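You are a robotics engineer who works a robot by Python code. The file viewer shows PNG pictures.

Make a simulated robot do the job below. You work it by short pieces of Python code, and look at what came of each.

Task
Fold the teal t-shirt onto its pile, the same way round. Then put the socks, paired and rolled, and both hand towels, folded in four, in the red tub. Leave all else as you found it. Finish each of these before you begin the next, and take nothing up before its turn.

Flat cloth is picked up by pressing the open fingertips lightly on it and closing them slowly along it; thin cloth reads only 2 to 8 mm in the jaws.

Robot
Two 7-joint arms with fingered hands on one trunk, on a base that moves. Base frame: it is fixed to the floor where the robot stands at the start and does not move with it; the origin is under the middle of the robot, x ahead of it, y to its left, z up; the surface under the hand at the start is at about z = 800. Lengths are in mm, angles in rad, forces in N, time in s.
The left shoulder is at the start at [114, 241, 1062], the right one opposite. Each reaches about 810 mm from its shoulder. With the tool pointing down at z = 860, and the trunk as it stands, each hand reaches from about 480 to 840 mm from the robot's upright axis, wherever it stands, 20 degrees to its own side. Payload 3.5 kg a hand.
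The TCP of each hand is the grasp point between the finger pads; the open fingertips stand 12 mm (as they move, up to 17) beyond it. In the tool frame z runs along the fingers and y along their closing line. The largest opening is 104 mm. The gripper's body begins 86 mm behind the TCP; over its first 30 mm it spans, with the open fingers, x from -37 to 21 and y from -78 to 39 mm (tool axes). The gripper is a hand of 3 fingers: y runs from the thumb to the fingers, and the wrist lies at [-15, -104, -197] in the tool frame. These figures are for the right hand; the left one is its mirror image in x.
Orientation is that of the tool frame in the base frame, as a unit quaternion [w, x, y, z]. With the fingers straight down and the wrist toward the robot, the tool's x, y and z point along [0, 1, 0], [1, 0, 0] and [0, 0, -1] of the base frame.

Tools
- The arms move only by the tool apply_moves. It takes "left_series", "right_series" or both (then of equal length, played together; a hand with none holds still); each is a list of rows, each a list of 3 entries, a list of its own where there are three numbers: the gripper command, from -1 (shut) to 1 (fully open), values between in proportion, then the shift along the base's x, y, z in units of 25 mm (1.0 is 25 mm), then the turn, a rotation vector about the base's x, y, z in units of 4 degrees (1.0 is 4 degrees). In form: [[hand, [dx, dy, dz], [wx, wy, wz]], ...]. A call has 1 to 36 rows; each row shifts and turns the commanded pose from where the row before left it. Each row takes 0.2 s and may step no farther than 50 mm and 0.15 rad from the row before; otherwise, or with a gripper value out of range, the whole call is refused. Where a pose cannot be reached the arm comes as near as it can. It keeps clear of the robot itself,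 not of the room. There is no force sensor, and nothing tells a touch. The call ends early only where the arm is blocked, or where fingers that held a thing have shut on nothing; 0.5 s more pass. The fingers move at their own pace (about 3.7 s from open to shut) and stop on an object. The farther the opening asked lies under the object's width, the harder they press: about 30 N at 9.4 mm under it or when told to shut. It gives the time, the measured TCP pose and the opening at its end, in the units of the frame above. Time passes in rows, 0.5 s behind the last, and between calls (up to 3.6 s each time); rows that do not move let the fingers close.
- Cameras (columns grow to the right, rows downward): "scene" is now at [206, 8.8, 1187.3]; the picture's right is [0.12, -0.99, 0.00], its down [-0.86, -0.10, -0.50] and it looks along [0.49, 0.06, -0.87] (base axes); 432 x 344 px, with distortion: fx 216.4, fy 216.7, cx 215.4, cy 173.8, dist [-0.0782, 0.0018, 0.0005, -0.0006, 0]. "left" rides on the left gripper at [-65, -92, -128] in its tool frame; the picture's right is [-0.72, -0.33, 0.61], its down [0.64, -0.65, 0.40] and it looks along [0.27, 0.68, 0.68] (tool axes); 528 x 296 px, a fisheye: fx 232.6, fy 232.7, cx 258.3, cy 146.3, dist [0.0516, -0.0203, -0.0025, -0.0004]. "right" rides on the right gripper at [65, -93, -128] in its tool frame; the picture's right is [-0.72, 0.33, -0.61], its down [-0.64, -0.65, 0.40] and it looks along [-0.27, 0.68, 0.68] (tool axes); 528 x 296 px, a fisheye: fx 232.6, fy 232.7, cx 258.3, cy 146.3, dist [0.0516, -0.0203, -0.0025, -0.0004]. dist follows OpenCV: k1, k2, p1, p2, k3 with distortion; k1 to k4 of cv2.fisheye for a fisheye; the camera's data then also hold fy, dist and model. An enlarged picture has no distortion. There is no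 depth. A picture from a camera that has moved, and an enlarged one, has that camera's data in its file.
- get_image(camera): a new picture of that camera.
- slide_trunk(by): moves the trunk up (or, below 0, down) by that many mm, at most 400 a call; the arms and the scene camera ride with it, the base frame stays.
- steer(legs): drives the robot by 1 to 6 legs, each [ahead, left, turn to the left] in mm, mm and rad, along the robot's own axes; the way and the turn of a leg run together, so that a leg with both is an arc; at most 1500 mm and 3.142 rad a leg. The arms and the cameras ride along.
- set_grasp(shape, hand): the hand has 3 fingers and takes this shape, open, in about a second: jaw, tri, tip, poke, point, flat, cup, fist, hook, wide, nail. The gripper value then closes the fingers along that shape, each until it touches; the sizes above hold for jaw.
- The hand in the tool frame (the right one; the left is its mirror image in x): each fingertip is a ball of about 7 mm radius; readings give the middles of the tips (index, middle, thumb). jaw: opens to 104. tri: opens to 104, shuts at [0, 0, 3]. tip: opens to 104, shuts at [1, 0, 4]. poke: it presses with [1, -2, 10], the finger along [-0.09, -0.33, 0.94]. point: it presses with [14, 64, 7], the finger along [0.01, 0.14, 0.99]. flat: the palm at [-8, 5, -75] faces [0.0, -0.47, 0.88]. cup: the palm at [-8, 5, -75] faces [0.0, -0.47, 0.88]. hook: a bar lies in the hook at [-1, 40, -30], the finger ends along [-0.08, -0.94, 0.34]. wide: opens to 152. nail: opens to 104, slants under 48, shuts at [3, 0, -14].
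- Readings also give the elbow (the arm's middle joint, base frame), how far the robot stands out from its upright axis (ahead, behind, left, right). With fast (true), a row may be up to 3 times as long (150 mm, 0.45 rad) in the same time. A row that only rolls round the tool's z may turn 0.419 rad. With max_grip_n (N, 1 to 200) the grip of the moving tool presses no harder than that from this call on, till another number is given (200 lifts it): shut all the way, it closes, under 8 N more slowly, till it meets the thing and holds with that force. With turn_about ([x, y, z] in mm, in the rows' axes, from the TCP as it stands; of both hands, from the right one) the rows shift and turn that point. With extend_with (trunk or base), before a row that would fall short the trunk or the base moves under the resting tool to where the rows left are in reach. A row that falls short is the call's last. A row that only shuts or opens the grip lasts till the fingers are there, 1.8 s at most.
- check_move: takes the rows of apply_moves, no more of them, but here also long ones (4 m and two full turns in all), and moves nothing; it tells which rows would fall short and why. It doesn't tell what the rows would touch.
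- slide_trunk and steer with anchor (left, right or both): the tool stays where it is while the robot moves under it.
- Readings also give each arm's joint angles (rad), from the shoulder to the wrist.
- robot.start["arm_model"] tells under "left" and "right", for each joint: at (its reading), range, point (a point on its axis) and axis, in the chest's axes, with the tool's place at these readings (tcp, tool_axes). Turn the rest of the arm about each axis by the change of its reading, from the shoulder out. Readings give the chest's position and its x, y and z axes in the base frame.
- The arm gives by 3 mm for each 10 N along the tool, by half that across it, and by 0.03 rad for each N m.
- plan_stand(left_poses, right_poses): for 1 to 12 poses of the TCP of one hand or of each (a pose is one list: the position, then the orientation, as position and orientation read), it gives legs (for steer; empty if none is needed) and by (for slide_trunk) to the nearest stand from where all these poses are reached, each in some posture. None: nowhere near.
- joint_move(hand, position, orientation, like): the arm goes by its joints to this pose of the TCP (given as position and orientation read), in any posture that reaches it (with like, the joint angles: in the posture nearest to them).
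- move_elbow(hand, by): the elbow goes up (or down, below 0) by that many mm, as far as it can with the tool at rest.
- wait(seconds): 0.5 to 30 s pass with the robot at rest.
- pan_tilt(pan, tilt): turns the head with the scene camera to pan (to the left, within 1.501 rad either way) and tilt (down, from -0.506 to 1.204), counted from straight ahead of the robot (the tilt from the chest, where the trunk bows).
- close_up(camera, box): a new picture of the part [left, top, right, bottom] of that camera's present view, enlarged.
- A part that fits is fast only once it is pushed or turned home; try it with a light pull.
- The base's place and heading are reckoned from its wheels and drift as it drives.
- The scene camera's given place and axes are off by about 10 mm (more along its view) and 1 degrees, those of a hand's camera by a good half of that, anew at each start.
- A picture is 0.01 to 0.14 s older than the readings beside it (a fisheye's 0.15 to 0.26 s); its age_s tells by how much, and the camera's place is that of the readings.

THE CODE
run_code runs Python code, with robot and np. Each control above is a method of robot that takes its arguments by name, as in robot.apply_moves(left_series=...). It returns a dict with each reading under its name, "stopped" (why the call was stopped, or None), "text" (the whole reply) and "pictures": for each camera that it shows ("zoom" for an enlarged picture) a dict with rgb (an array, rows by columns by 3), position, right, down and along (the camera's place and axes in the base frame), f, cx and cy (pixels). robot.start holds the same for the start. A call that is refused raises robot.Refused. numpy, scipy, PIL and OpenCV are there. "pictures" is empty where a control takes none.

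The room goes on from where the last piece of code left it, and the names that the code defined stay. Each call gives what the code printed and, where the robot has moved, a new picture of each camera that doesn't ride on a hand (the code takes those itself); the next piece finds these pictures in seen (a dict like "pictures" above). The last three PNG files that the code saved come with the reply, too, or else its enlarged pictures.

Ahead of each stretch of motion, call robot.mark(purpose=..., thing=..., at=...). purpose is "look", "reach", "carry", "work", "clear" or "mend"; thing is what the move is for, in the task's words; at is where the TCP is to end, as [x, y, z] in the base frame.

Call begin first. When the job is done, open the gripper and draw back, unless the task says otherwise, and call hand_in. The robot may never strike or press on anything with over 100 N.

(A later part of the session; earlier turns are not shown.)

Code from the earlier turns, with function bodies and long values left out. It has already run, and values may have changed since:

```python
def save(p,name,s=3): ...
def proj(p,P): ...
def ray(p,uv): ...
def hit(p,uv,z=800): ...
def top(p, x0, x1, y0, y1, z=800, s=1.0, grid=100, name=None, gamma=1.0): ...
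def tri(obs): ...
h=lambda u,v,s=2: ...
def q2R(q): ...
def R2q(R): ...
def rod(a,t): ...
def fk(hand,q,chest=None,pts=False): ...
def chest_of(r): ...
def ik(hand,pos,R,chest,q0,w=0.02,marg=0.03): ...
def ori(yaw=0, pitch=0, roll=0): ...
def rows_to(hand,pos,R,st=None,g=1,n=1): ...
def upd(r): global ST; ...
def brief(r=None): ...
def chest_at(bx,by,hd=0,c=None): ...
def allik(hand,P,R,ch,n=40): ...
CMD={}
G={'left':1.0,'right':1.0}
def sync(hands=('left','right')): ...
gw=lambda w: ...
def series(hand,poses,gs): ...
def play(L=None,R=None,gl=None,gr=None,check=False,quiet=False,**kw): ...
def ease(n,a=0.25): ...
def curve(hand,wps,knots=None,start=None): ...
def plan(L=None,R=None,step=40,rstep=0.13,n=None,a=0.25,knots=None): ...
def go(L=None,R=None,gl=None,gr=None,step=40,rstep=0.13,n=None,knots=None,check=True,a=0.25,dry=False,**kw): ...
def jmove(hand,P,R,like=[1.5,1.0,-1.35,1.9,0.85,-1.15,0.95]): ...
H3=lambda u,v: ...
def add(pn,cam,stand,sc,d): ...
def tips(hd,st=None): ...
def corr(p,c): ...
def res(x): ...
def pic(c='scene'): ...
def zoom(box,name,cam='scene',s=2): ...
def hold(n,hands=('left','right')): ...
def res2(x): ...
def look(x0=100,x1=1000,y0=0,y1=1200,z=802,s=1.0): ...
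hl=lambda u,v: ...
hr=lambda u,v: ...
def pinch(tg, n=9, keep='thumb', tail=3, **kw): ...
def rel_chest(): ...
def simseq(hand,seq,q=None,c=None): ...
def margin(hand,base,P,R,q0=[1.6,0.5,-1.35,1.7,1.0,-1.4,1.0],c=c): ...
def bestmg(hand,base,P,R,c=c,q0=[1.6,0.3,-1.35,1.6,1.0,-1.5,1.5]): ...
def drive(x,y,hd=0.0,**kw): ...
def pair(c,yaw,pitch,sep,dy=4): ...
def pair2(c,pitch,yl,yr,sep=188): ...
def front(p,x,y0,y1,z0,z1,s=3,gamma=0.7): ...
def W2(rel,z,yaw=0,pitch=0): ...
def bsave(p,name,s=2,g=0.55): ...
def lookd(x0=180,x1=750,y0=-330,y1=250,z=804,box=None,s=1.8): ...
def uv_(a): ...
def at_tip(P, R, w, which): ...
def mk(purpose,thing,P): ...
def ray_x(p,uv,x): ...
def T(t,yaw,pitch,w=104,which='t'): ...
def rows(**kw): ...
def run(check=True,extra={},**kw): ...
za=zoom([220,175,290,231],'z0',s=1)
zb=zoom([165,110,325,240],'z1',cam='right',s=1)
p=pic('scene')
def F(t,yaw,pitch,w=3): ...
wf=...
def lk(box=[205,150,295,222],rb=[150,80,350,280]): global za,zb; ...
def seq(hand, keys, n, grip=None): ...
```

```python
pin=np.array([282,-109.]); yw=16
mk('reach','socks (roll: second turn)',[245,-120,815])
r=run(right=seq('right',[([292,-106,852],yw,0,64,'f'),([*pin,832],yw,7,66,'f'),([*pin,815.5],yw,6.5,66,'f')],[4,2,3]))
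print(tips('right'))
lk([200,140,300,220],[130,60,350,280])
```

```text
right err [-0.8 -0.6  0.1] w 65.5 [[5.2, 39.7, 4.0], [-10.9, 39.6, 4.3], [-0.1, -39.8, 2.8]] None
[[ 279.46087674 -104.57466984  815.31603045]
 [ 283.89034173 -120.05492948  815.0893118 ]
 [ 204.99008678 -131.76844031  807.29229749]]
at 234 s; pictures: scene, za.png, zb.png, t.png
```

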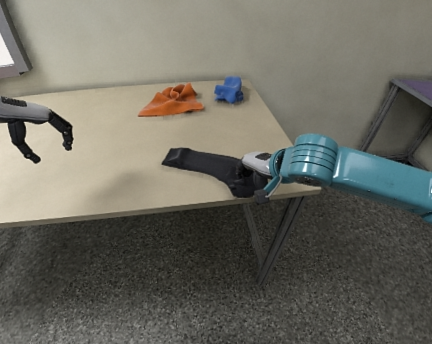

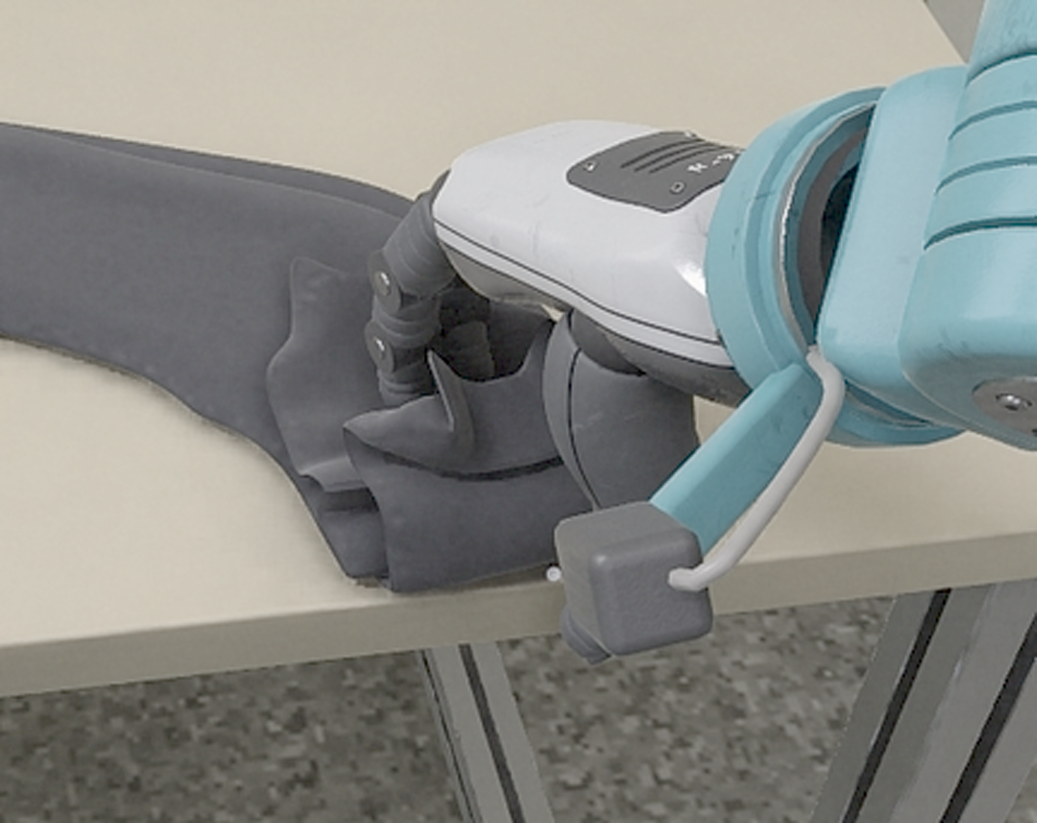

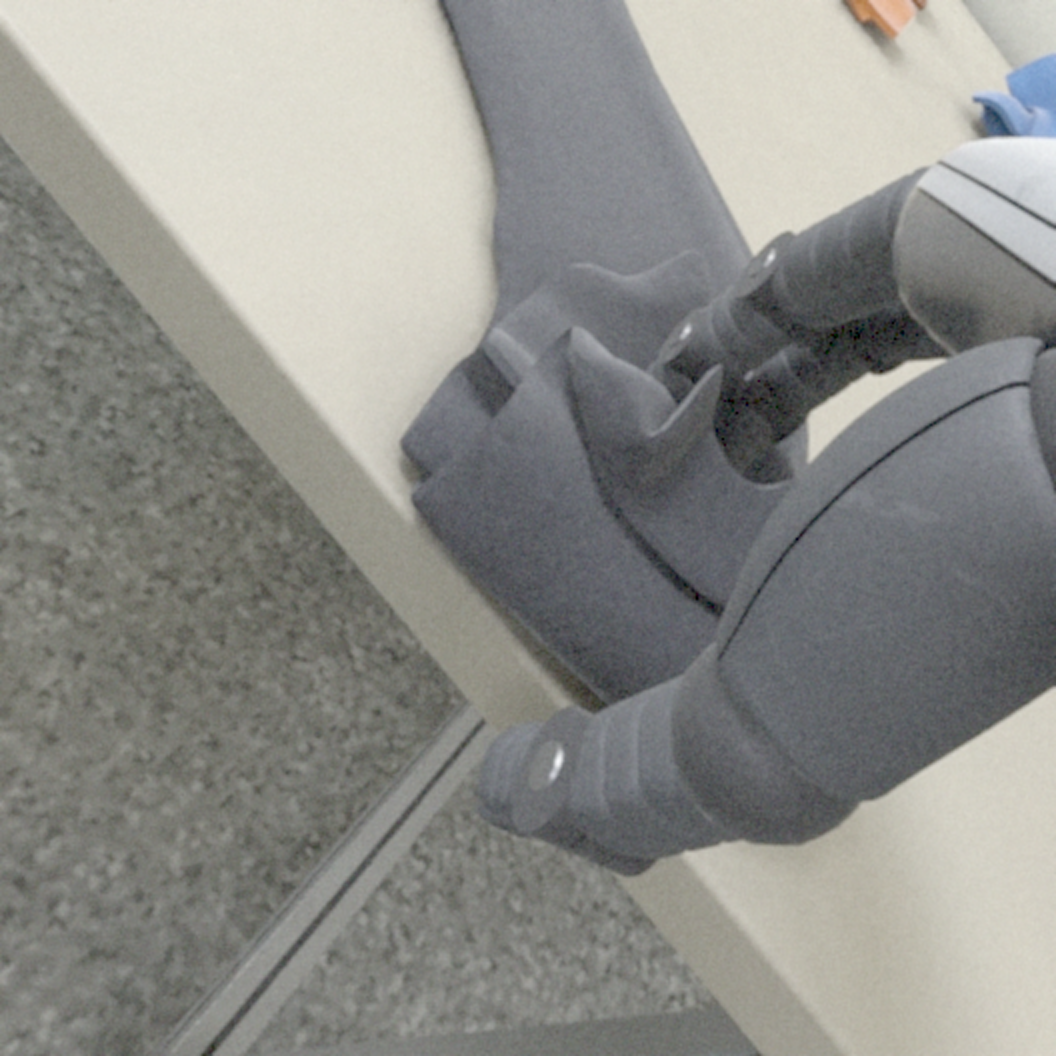

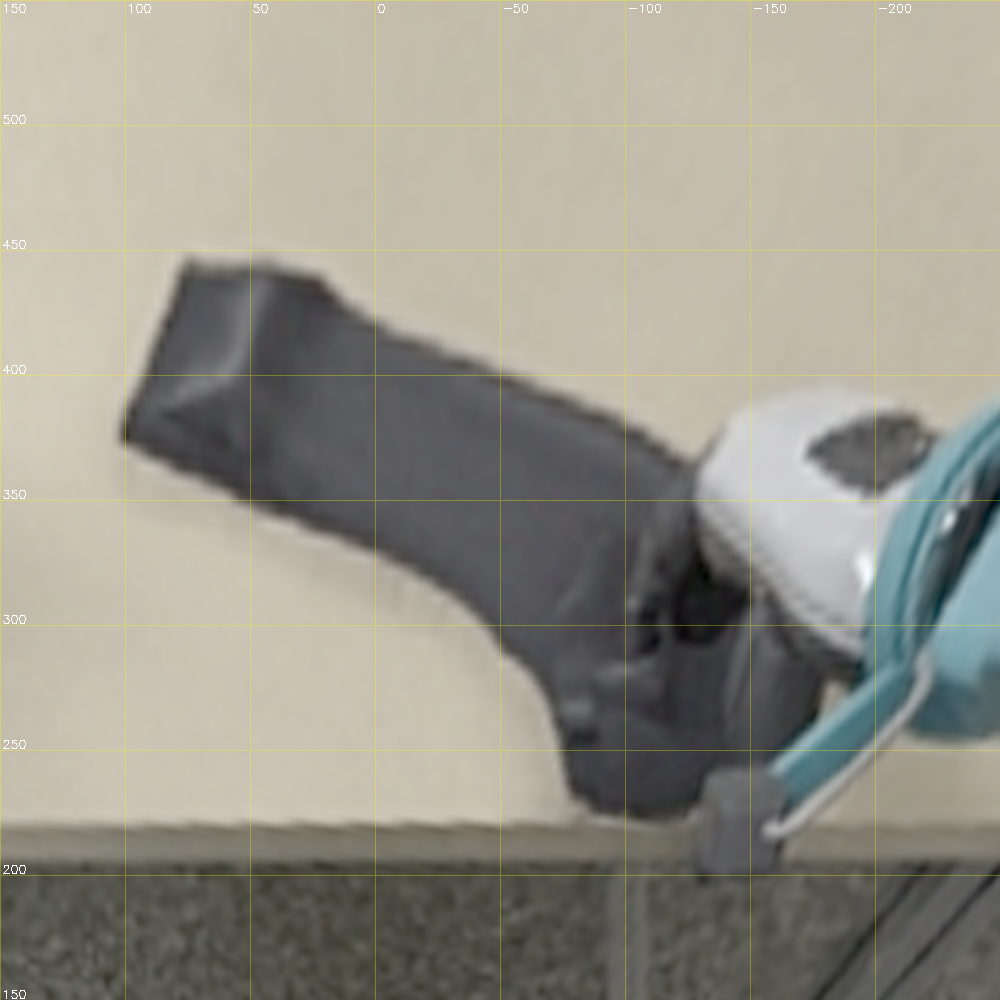

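```python
mk('work','socks (roll: second turn)',[276,-111,822])
t_=[*pin,815.5]
r=run(right=seq('right',[(t_,yw,7.3,50,'f'),(t_,yw,8.5,36,'f'),(t_,yw,-3,18,'f'),(t_,yw,-14,0,'f'),(t_,yw,-16,0,'f')],[3,3,4,4,1]))
print(tips('right'))
lk([200,140,300,220],[130,60,350,280])
```

```text
right err [ 0.3 -0.4 -0.6] w 3.8 [[5.1, 8.0, 3.0], [-12.1, 7.9, 2.7], [0.4, -8.6, 1.3]] None
[[ 281.05875941 -104.37518521  815.61874972]
 [ 285.88198263 -120.88500642  815.93862693]
 [ 267.50891542 -113.24163993  821.80968733]]
at 238 s; pictures: scene, za.png, zb.png, t.png
```

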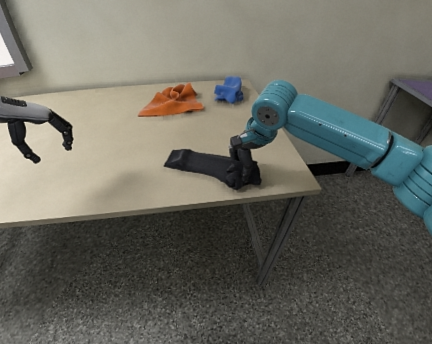

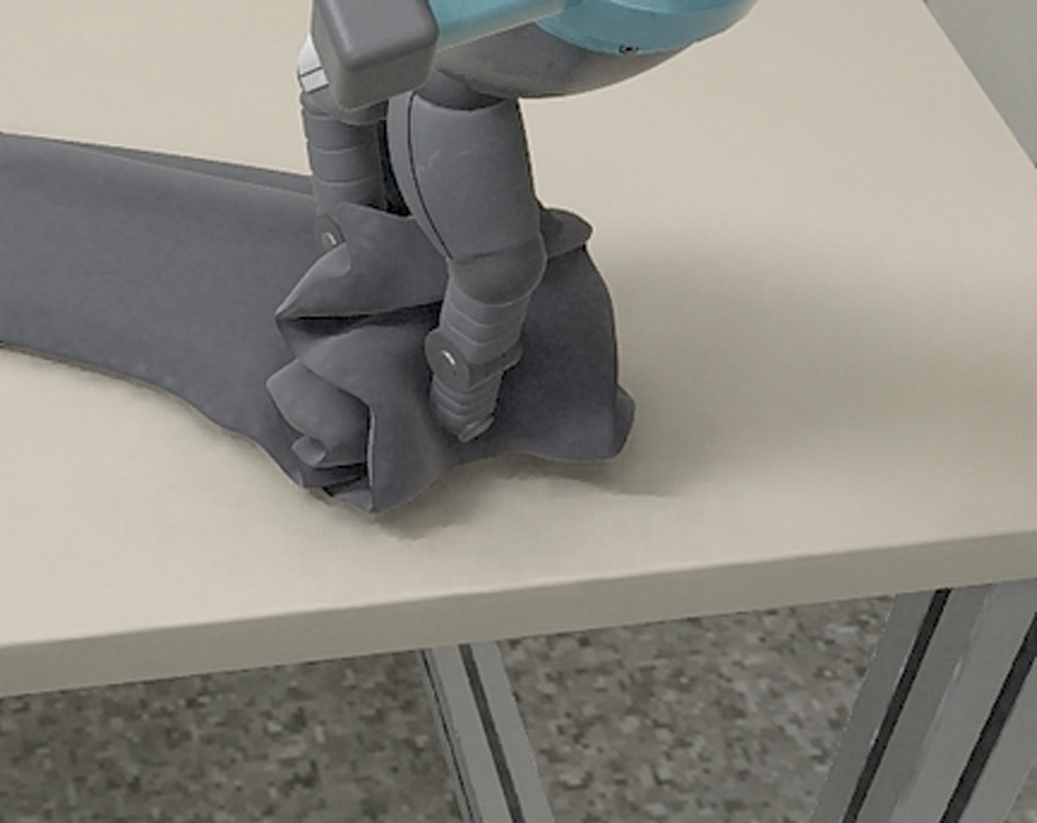

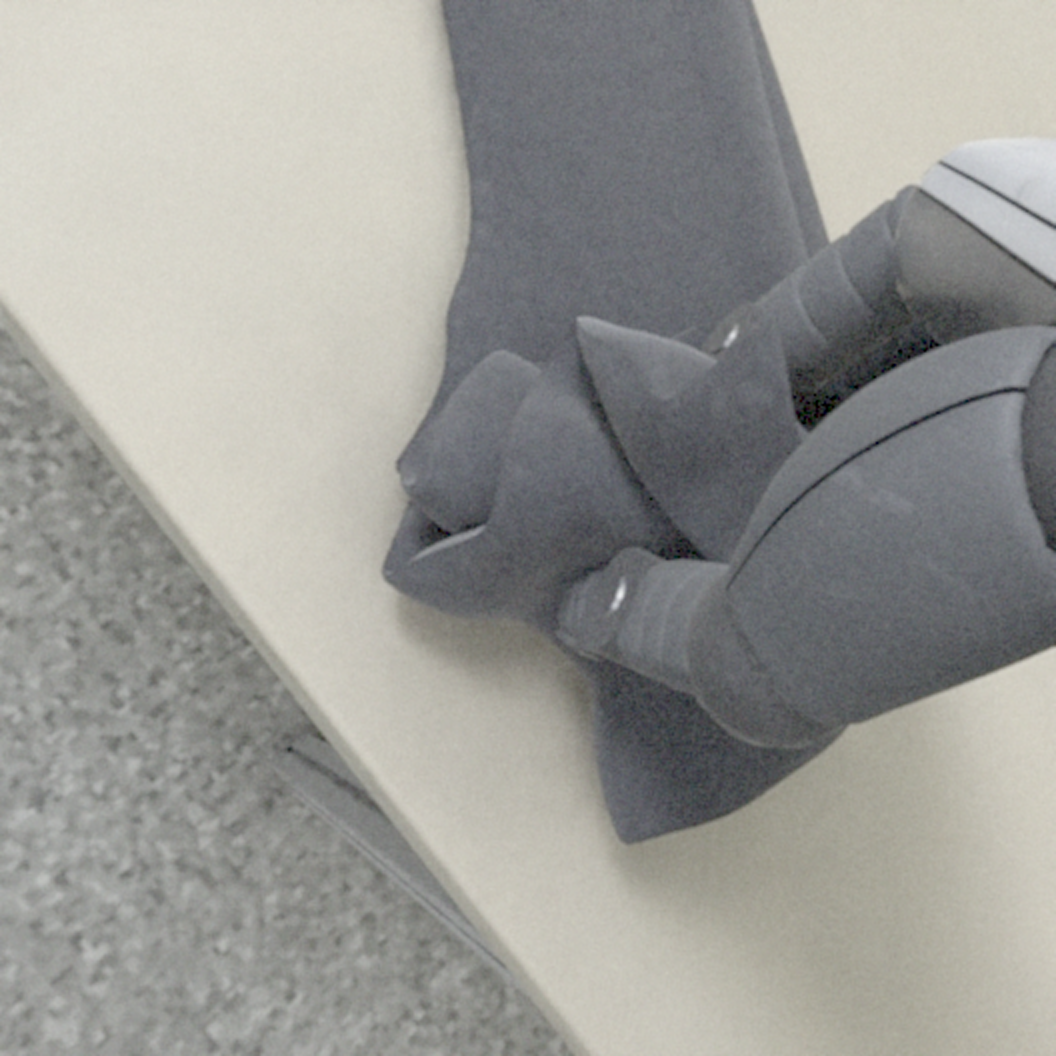

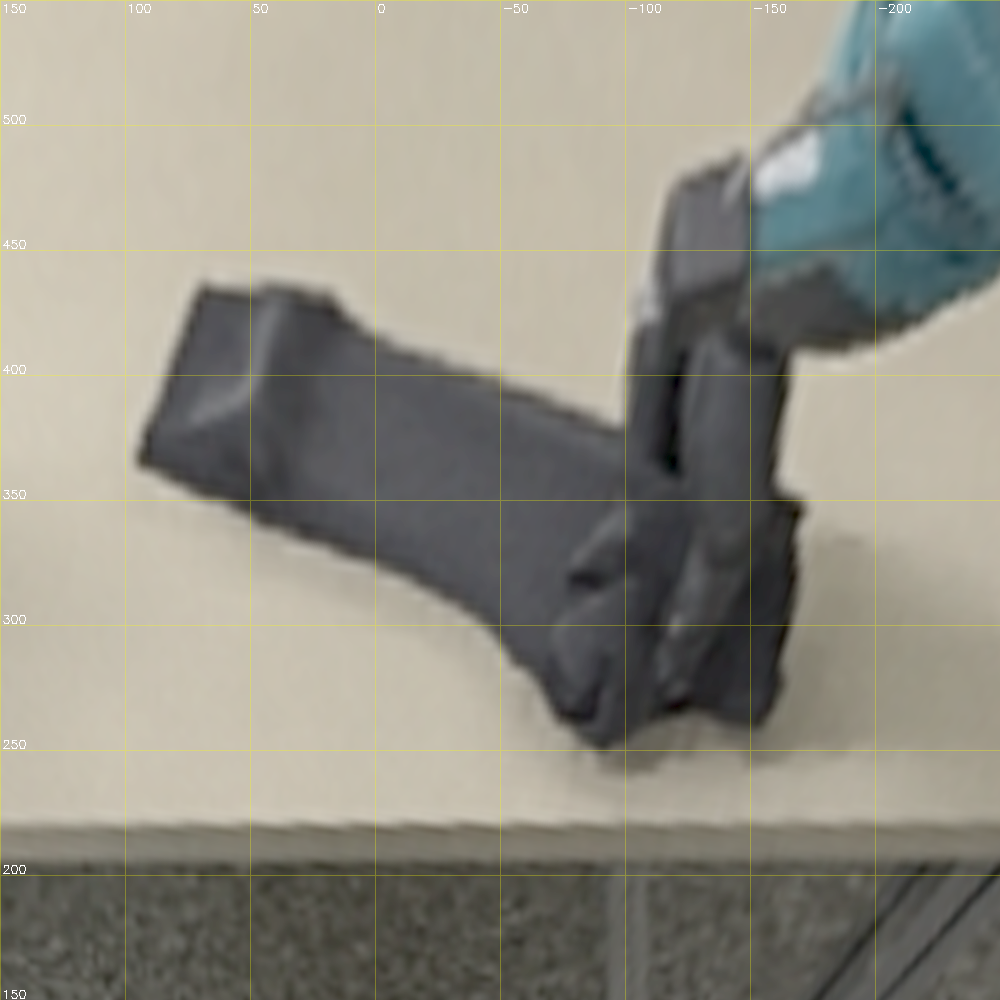

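```python
def flipseq(A,B,yaw0,yaw1):
    A=np.array(A,float);B=np.array(B,float); c=np.linalg.norm(B-A); E=B+c*uv_(yaw1)[:2]
    return [(np.array([*A,818.]),ori(yaw0,22,0)),(np.array([*B,815+c]),ori((yaw0+yaw1)/2,-15,0)),(np.array([*E,838.]),ori(yaw1,-48,0)),(np.array([*(E+35*uv_(yaw1)[:2]),850.]),ori(yaw1,-25,0))]
S=[F([296,-105,821],18,-50),F([345,-88,835],22,-30,40)]+flipseq([285,-108],[335,-92],22,62)+flipseq([345,-78],[365,-25],65,69)+flipseq([368,-12],[387,42],69,69)
for b in [(-334,39,0),(-200,60,0),(-150,100,0),(-100,100,0),(-150,30,0),(-120,150,0)]:
    print(b); 
    try:
        o=simseq('right',[(np.array(b,float),P,R) for P,R in S])
        print(o if o is None else str(o)[:300])
    except Exception as e: print('ERR',e)
```

```text
.    0.] [397.8437188   60.56081268 850.        ] q [ 1.72  0.25 -1.35  1.38  1.44 -1.53 -0.1 ] e 0.0 mg 0.48 elb [ 259. -189. 1032.] wr [ 408.   45. 1073.]
right [-150.  100.    0.] [368. -12. 818.] q [ 1.16  0.95 -1.04  1.94  1.65 -0.7  -0.53] e 0.0 mg 0.57 elb [ 121. -372.  948.] wr [ 321. -177.  962.]
right [-150.  100.    0.] [387.          42.         872.24508713] q [ 1.72  0.44 -1.31  1.62  1.49 -1.4  -0.06] e 0.0 mg 0.6 elb [ 244. -246. 1033.] wr [ 383.  -10. 1090.]
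right [-150.  100.    0.] [407.51480449  95.44289285 838.        ] q [ 1.79 -0.3  -1.51  0.55  1.41 -1.75 -0.37] e 0.2 mg 0.1 elb [ 242.  -27. 1050.] wr [ 449.  162. 1048.]
right [-150.  100.    0.] [420.05768273 128.11820778 850.        ] q [ 1.74 -0.02 -1.35  1.03  1.41 -1.51 -0.18] e 0.0 mg 0.38 elb [ 262. -109. 1039.] wr [ 430.  112. 1073.]
None
(-100, 100, 0)
right [-100.  100.    0.] [ 293.49935834 -105.81250773  829.88969192] q [ 1.6   0.78 -1.35  1.96  1.6  -1.83  0.86] e 0.0 mg 0.18 elb [ 238. -335. 1011.] wr [ 378.  -94. 1037.]
right [-100.  100.    0.] [325.03524129 -96.06628611 851.70429399] q [ 1.63  0.88 -1.27  2.14  1.44 -1.67  0.84] e 0.0 mg 0.33 elb [ 221. -356. 1025.] wr [ 338. -107. 1075.]
right [-100.  100.    0.] [ 285. -108.  818.] q [ 1.08  1.54 -1.48  2.48 -0.16 -0.5   1.48] e 61.5 mg 0.03 elb [  39. -441. 1036.] wr [ 187. -233.  921.]
right [-100.  100.    0.] [335.         -92.         867.49761899] q [ 1.67  1.02 -1.28  2.27  1.41 -1.4   0.49] e 0.1 mg 0.24 elb [ 188. -385. 1039.] wr [ 308. -137. 1085.]
right [-100.  100.    0.] [359.64613923 -45.64735368 838.        ] q [ 1.75  0.43 -1.5   1.69  1.53 -1.8   0.18] e 0.0 mg 0.2 elb [ 296. -241. 1037.] wr [ 409.   15. 1048.]
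right [-100.  100.    0.] [376.07764393 -14.74418793 850.        ] q [ 1.69  0.59 -1.35  1.88  1.46 -1.53  0.18] e 0.0 mg 0.48 elb [ 275. -286. 1029.] wr [ 384.  -32. 1073.]
right [-100.  100.    0.] [345. -78. 818.] q [ 1.25  1.36 -1.3   2.22  1.83 -0.45 -0.64] e 0.1 mg 0.29 elb [  89. -430. 1017.] wr [ 287. -239.  962.]
right [-100.  100.    0.] [365.         -25.         871.64803615] q [ 1.84  0.77 -1.48  2.03  1.58 -1.27  0.09] e 0.0 mg 0.48 elb [ 246. -332. 1064.] wr [ 359.  -77. 1089.]
right [-100.  100.    0.] [385.30084056  27.88549775 838.        ] q [ 1.88  0.15 -1.67  1.42  1.63 -1.68  0.05] e 0.0 mg 0.33 elb [ 313. -161. 1070.] wr [ 427.   94. 1048.]
right [-100.  100.    0.] [397.8437188   60.56081268 850.        ] q [ 1.84  0.34 -1.53  1.64  1.55 -1.4   0.09] e 0.0 mg 0.61 elb [ 305. -215. 1062.] wr [ 408.   45. 1073.]
right [-100.  100.    0.] [368. -12. 818.] q [ 1.42  1.11 -1.44  2.15  1.61 -0.46 -0.39] e 0.0 mg 0.36 elb [ 156. -399.  999.] wr [ 321. -177.  962.]
right [-100.  100.    0.] [387.          42.         872.24508713] q [ 1.93  0.53 -1.59  1.85  1.61 -1.2   0.11] e 0.0 mg 0.66 elb [ 283. -271. 1085.] wr [ 383.  -10. 1090.]
right [-100.  100.    0.] [407.51480449  95.44289285 838.        ] q [ 1.9  -0.12 -1.73  1.04  1.69 -1.65 -0.06] e 0.1 mg 0.28 elb [ 307.  -78. 1074.] wr [ 449.  162. 1048.]
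right [-100.  100.    0.] [420.05768273 128.11820778 850.        ] q [ 1.88  0.09 -1.59  1.35  1.61 -1.35  0.04] e 0.0 mg 0.5 elb [ 314. -142. 1074.] wr [ 430.  112. 1073.]
None
(-150, 30, 0)
right [-150.   30.    0.] [ 293.49935834 -105.81250773  829.88969192] q [ 1.62  0.5  -1.35  1.66  1.56 -1.86  0.85] e 0.0 mg 0.15 elb [ 233. -332. 1006.] wr [ 378.  -94. 1037.]
right [-150.   30.    0.] [325.03524129 -96.06628611 851.70429399] q [ 1.65  0.58 -1.29  1.87  1.38 -1.7   0.84] e 0.0 mg 0.3 elb [ 223. -356. 1019.] wr [ 338. -107. 1075.]
right [-150.   30.    0.] [ 285. -108.  818.] q [ 1.07  1.03 -1.27  2.48  0.16 -1.09  1.17] e 40.1 mg 0.03 elb [  93. -456.  943.] wr [ 173. -188.  946.]
right [-150.   30.    0.] [335.         -92.         867.49761899] q [ 1.51  0.67 -1.09  2.03  1.26 -1.59  0.5 ] e 0.0 mg 0.42 elb [ 203. -379.  992.] wr [ 308. -137. 1085.]
right [-150.   30.    0.] [359.64613923 -45.64735368 838.        ] q [ 1.65  0.11 -1.33  1.27  1.33 -1.92  0.02] e 0.1 mg 0.09 elb [ 260. -219. 1012.] wr [ 409.   15. 1048.]
right [-150.   30.    0.] [376.07764393 -14.74418793 850.        ] q [ 1.58  0.27 -1.17  1.53  1.28 -1.67  0.07] e 0.0 mg 0.34 elb [ 252. -266.  996.] wr [ 384.  -32. 1073.]
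right [-150.   30.    0.] [345. -78. 818.] q [ 0.96  0.94 -0.85  2.09  1.4  -0.76 -0.32] e 0.0 mg 0.42 elb [  98. -442.  922.] wr [ 287. -239.  962.]
right [-150.   30.    0.] [365.         -25.         871.64803615] q [ 1.57  0.42 -1.13  1.73  1.36 -1.54  0.03] e 0.0 mg 0.47 elb [ 239. -313.  998.] wr [ 359.  -77. 1089.]
right [-150.   30.    0.] [385.30084056  27.88549775 838.        ] q [ 1.72 -0.21 -1.37  0.8   1.29 -1.84 -0.23] e 0.1 mg 0.17 elb [ 250. -122. 1033.] wr [ 427.   94. 1048.]
right [-150.   30.    0.] [397.8437188   60.56081268 850.        ] q [ 1.65 -0.   -1.21  1.18  1.27 -1.61 -0.11] e 0.0 mg 0.4 elb [ 259. -185. 1014.] wr [ 408.   45. 1073.]
right [-150.   30.    0.] [368. -12. 818.] q [ 1.    0.66 -0.84  1.94  1.3  -0.9  -0.32] e 0.0 mg 0.57 elb [ 143. -380.  888.] wr [ 321. -177.  962.]
right [-150.   30.    0.] [387.          42.         872.24508713] q [ 1.57  0.17 -1.1   1.48  1.26 -1.57 -0.04] e 0.0 mg 0.44 elb [ 255. -240.  994.] wr [ 383.  -10. 1090.]
right [-150.   30.    0.] [407.51480449  95.44289285 838.        ] q [ 1.82 -0.37 -1.57  0.57  1.49 -1.68 -0.27] e 27.6 mg 0.03 elb [ 233.  -76. 1056.] wr [ 421.  131. 1052.]
right [-150.   30.    0.] [420.05768273 128.11820778 850.        ] q [ 1.82 -0.31 -1.45  0.63  1.51 -1.43 -0.28] e 0.0 mg 0.09 elb [ 241.  -93. 1059.] wr [ 430.  112. 1073.]
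None
(-120, 150, 0)
right [-120.  150.    0.] [ 293.49935834 -105.81250773  829.88969192] q [ 1.59  0.88 -1.33  1.89  1.58 -1.84  0.68] e 0.0 mg 0.17 elb [ 198. -307. 1015.] wr [ 378.  -94. 1037.]
right [-120.  150.    0.] [325.03524129 -96.06628611 851.70429399] q [ 1.61  0.99 -1.24  2.06  1.45 -1.65  0.65] e 0.0 mg 0.36 elb [ 175. -329. 1027.] wr [ 338. -107. 1075.]
right [-120.  150.    0.] [ 285. -108.  818.] q [ 1.54  1.7  -1.85  2.48  0.05 -0.39  1.29] e 33.0 mg 0.03 elb [ -24. -393. 1057.] wr [ 162. -217.  944.]
right [-120.  150.    0.] [335.         -92.         867.49761899] q [ 1.93  1.16 -1.59  2.17  1.53 -1.23  0.29] e 0.1 mg 0.34 elb [ 135. -357. 1074.] wr [ 308. -136. 1085.]
right [-120.  150.    0.] [359.64613923 -45.64735368 838.        ] q [ 1.93  0.53 -1.73  1.68  1.64 -1.64  0.04] e 0.0 mg 0.37 elb [ 263. -222. 1081.] wr [ 409.   15. 1048.]
right [-120.  150.    0.] [376.07764393 -14.74418793 850.        ] q [ 1.89  0.72 -1.6   1.84  1.6  -1.35  0.03] e 0.0 mg 0.65 elb [ 236. -269. 1074.] wr [ 384.  -32. 1073.]
right [-120.  150.    0.] [345. -78. 818.] q [ 1.47  1.42 -1.52  2.07  2.25 -0.52 -1.07] e 0.1 mg 0.44 elb [  59. -385. 1035.] wr [ 287. -239.  962.]
right [-120.  150.    0.] [365.         -25.         871.64803615] q [ 2.01  0.88 -1.68  1.97  1.72 -1.16 -0.11] e 0.0 mg 0.55 elb [ 200. -307. 1093.] wr [ 359.  -77. 1089.]
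right [-120.  150.    0.] [385.30084056  27.88549775 838.        ] q [ 2.    0.26 -1.84  1.44  1.74 -1.55 -0.06] e 0.0 mg 0.45 elb [ 287. -143. 1100.] wr [ 427.   94. 1048.]
right [-120.  150.    0.] [397.8437188   60.56081268 850.        ] q [ 1.97  0.45 -1.71  1.64  1.69 -1.27 -0.04] e 0.0 mg 0.74 elb [ 272. -199. 1095.] wr [ 408.   45. 1073.]
right [-120.  150.    0.] [368. -12. 818.] q [ 1.48  1.2  -1.49  2.03  2.03 -0.5  -0.82] e 0.1 mg 0.48 elb [ 118. -362. 1016.] wr [ 321. -177.  962.]
right [-120.  150.    0.] [387.          42.         872.24508713] q [ 2.01  0.65 -1.7   1.82  1.72 -1.13 -0.06] e 0.0 mg 0.69 elb [ 244. -252. 1102.] wr [ 383.  -10. 1090.]
right [-120.  150.    0.] [407.51480449  95.44289285 838.        ] q [ 1.96  0.   -1.84  1.11  1.78 -1.58 -0.14] e 0.1 mg 0.4 elb [ 292.  -66. 1091.] wr [ 449.  162. 1048.]
right [-120.  150.    0.] [420.05768273 128.11820778 850.        ] q [ 1.96  0.22 -1.71  1.38  1.72 -1.28 -0.06] e 0.0 mg 0.62 elb [ 290. -129. 1093.] wr [ 430.  112. 1073.]
None
at 238 s; pictures: none, as the robot has not moved
```

```python
import io,contextlib,re
def ev(hand,b,S,q=None):
    f=io.StringIO()
    with contextlib.redirect_stdout(f): simseq(hand,[(np.array(b,float),P,R) for P,R in S],q=q)
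    txt=f.getvalue().replace('\n ',' ')
    es=[float(x) for x in re.findall(r' e ([\d.]+)',txt)]; ms=[float(x) for x in re.findall(r' mg (-?[\d.]+)',txt)]
    return es,ms
import time; t0=time.time()
for b in [(-235,80,0),(-220,120,0),(-200,180,0),(-180,220,0),(-160,260,0),(-200,120,0.2),(-220,60,0.3)]:
    es,ms=ev('right',b,S); print(b,np.round(es).astype(int).tolist(),ms)
print(time.time()-t0)
```

```text
(-235, 80, 0) [0, 0, 0, 0, 0, 0, 0, 0, 16, 8, 82, 0, 49, 22] [0.13, 0.33, 0.16, 0.45, 0.16, 0.37, 0.83, 0.36, 0.05, 0.03, 0.03, 0.38, 0.03, 0.03]
(-220, 120, 0) [0, 0, 0, 0, 0, 0, 0, 0, 0, 0, 0, 0, 28, 3] [0.13, 0.33, 0.13, 0.53, 0.17, 0.4, 0.81, 0.42, 0.23, 0.39, 0.87, 0.37, 0.03, 0.08]
(-200, 180, 0) [0, 0, 0, 0, 0, 0, 0, 0, 0, 0, 0, 0, 0, 0] [0.13, 0.35, 0.15, 0.67, 0.26, 0.52, 0.69, 0.6, 0.27, 0.51, 0.87, 0.57, 0.17, 0.49]
(-180, 220, 0) [0, 0, 0, 0, 0, 0, 0, 0, 0, 0, 0, 0, 0, 0] [0.14, 0.37, 0.17, 0.66, 0.4, 0.67, 0.39, 0.78, 0.44, 0.7, 0.55, 0.79, 0.4, 0.68]
(-160, 260, 0) [0, 0, 0, 0, 0, 0, 0, 0, 0, 0, 0, 0, 0, 0] [0.16, 0.4, 0.22, 0.64, 0.43, 0.69, 0.25, 0.77, 0.51, 0.73, 0.36, 0.76, 0.5, 0.73]
(-200, 120, 0.2) [0, 0, 16, 0, 0, 0, 0, 0, 0, 0, 0, 0, 0, 0] [0.17, 0.38, 0.03, 0.48, 0.37, 0.66, 0.46, 0.7, 0.49, 0.72, 0.62, 0.71, 0.44, 0.72]
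(-220, 60, 0.3) [0, 0, 29, 0, 0, 0, 0, 0, 0, 0, 0, 0, 0, 0] [0.18, 0.37, 0.03, 0.47, 0.25, 0.55, 0.5, 0.72, 0.39, 0.69, 0.59, 0.82, 0.35, 0.69]
5.694387912750244
at 238 s; pictures: none, as the robot has not moved
```

```python
mk('work','socks (roll: second turn)',[293,-106,830])
r=run(right=seq('right',[([285,-108,822],17,-32,0,'f')],4))
drive(-185,215,0.0,anchor='right')
r=robot.pan_tilt(pan=-0.55,tilt=0.8); upd(r)
brief(); print(CMD['right'][0]); sync()
p=pic('scene'); bsave(p,'s',2.5,0.6)
```

```text
right err [-0.9 -0.2 -0.6] w 0.8 [[6.0, 7.4, 4.3], [-10.3, 6.1, 3.2], [0.6, -9.1, 3.4]] None
base [-184.2, 213.0, 0.003] None L [453.6, 503.4, 929.8] 50.5 R [282.5, -107.6, 828.4] 0.5
t 246.3 stopped None base [-184.1, 213.1, 0.003] chest [-90.4, 212.9, 1067.1] trunk [-161.0, 593.0]
  left [453.8, 503.5, 929.6] [-0.002, 0.952, 0.307, -0.001] w 50.5 q [1.77, 0.866, -1.22, 1.26, 1.782, -1.299, -0.583] elb [144.0, 666.0, 1057.0]
  right [282.9, -107.4, 828.2] [-0.162, 0.571, 0.774, -0.222] w 0.5 q [1.511, 1.117, -1.201, 1.906, 1.421, -1.609, 0.456] elb [82.0, -287.0, 1022.0]
[ 282.5 -107.6  828.4]
at 246 s; pictures: scene, s.png
```

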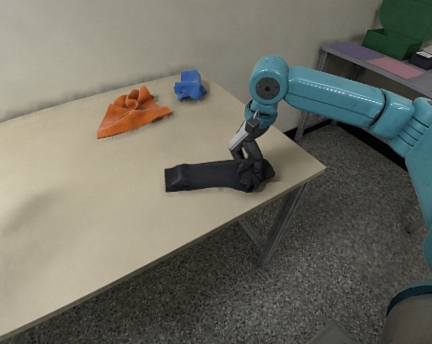

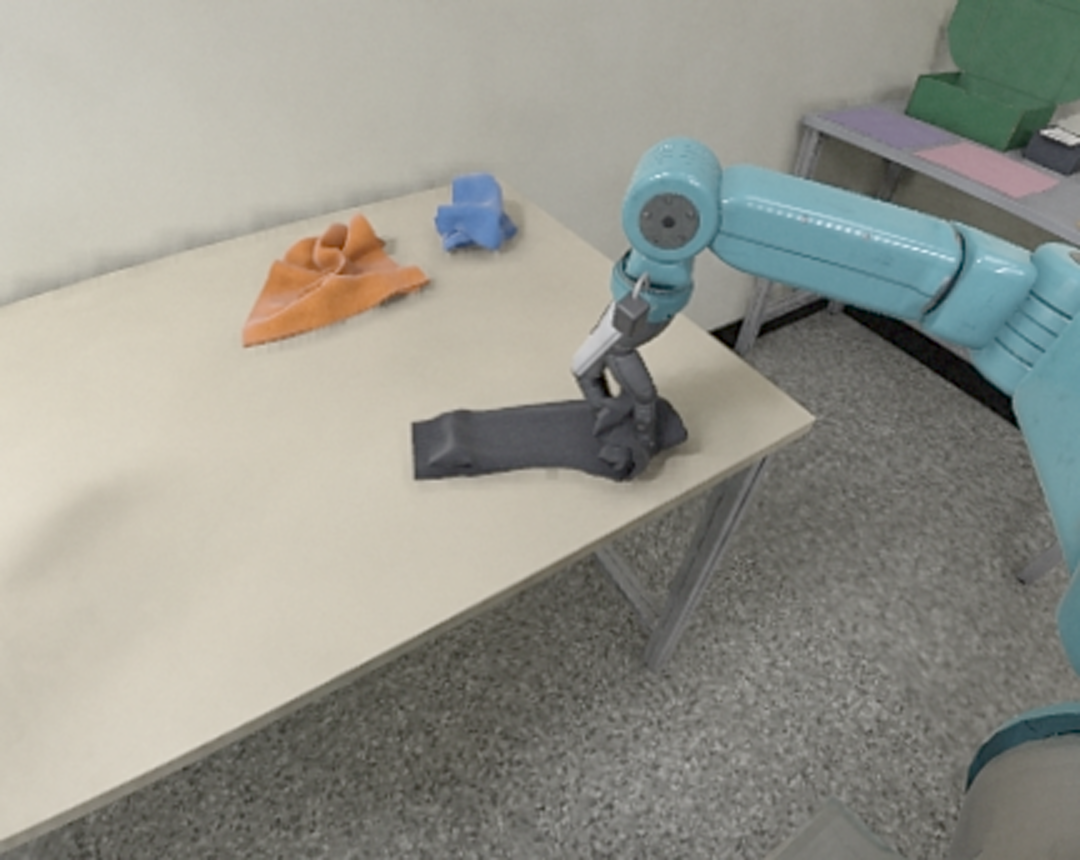

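```python
mk('work','socks (roll: second turn)',[293,-106,830])
r=run(right=seq('right',[([297,-104,821],24,-55,0,'f')],6))
print(tips('right')); brief()
lk([205,135,305,215],[130,60,350,280])
```

```text
right err [-0.3  0.1  0.1] w 0.0 [[5.6, 5.5, 4.1], [-10.2, 4.2, 2.9], [0.4, -11.4, 2.4]] None
[[ 292.88112045  -99.46476236  822.92865344]
 [ 299.48379416 -113.81613595  824.72107518]
 [ 287.32176761 -107.57251256  837.72385477]]
t 248.1 stopped None base [-184.1, 213.1, 0.003] chest [-90.6, 212.9, 1067.6] trunk [-161.0, 593.0]
  left [453.8, 503.4, 929.6] [-0.002, 0.952, 0.307, -0.001] w 50.5 q [1.768, 0.866, -1.22, 1.26, 1.782, -1.297, -0.583] elb [144.0, 666.0, 1057.0]
  right [295.3, -104.5, 829.8] [-0.25, 0.485, 0.744, -0.386] w 0.0 q [1.686, 0.812, -1.447, 1.478, 1.539, -1.874, 0.26] elb [156.0, -226.0, 1031.0]
at 248 s; pictures: scene, za.png, zb.png, t.png
```

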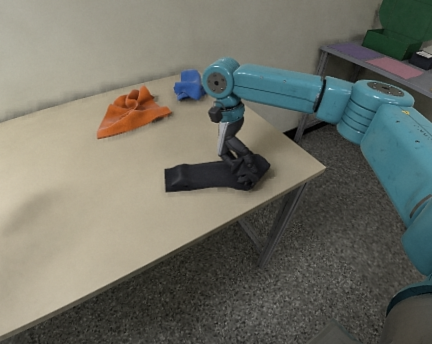

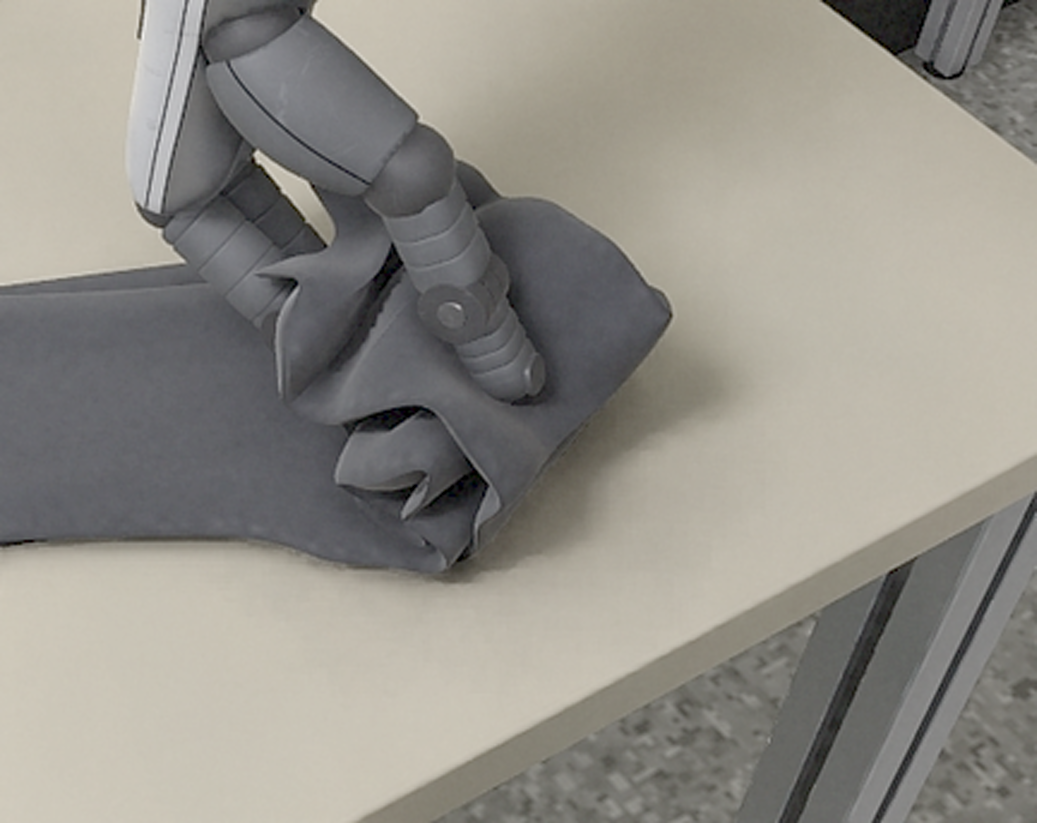

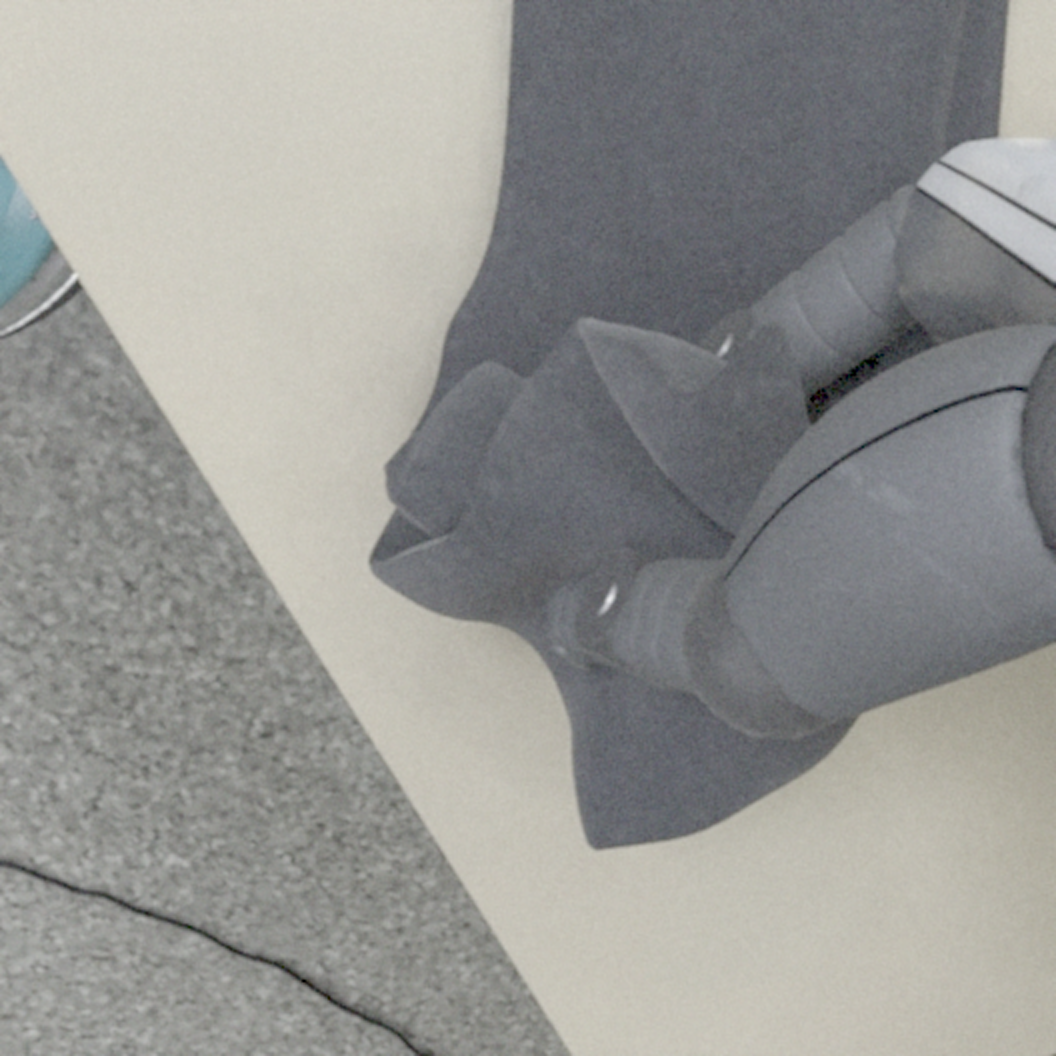

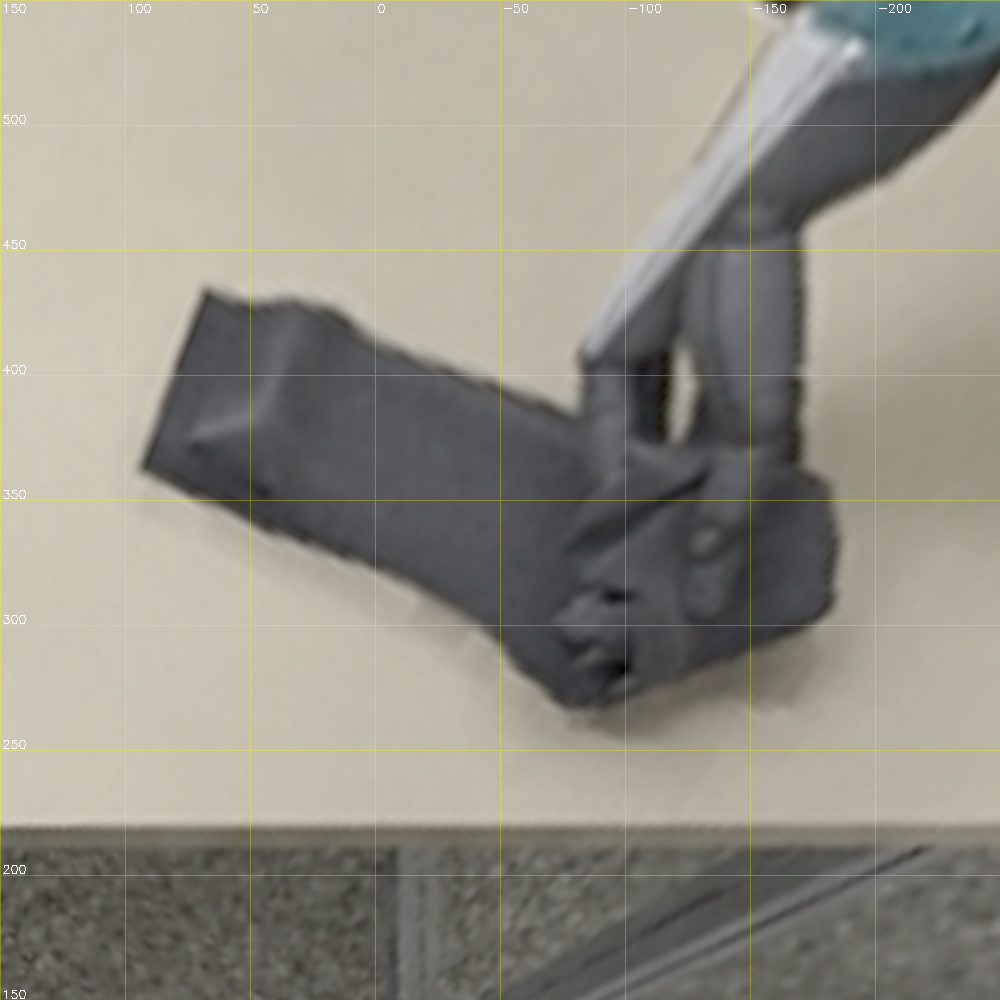

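```python
mk('work','socks (roll: second turn)',[305,-98,830])
r=run(right=seq('right',[([308,-96,821],38,-55,0,'f')],4))
u=uv_(42)[:2]; a=np.array([308,-96.])
mk('clear','socks',[335,-72,860])
r=run(right=seq('right',[([*(a+1*u),820],38,-52,20,'f'),([*(a+25*u),819],40,-45,30,'f'),([*(a+52*u),822],42,-32,40,'f'),([*(a+66*u),856],44,-12,50,'f')],[4,3,3,3]))
lk([200,135,300,215],[130,60,350,280]); print(tips('right'))
```

```text
right err [-1.5 -0.3  0.2] w 0.0 [[5.6, 5.5, 4.1], [-10.2, 4.2, 2.9], [0.4, -11.4, 2.4]] None
   right err [-0.9 -0.5  0.7] w 49.2 [[5.8, 31.4, 3.5], [-11.3, 32.8, 3.6], [-0.3, -33.2, 2.6]] None
[[351.77300759 -48.53521867 857.01005017]
 [364.61210068 -59.91126001 856.65880677]
 [310.63464372 -96.6195452  871.38755206]]
at 253 s; pictures: scene, za.png, zb.png, t.png
```

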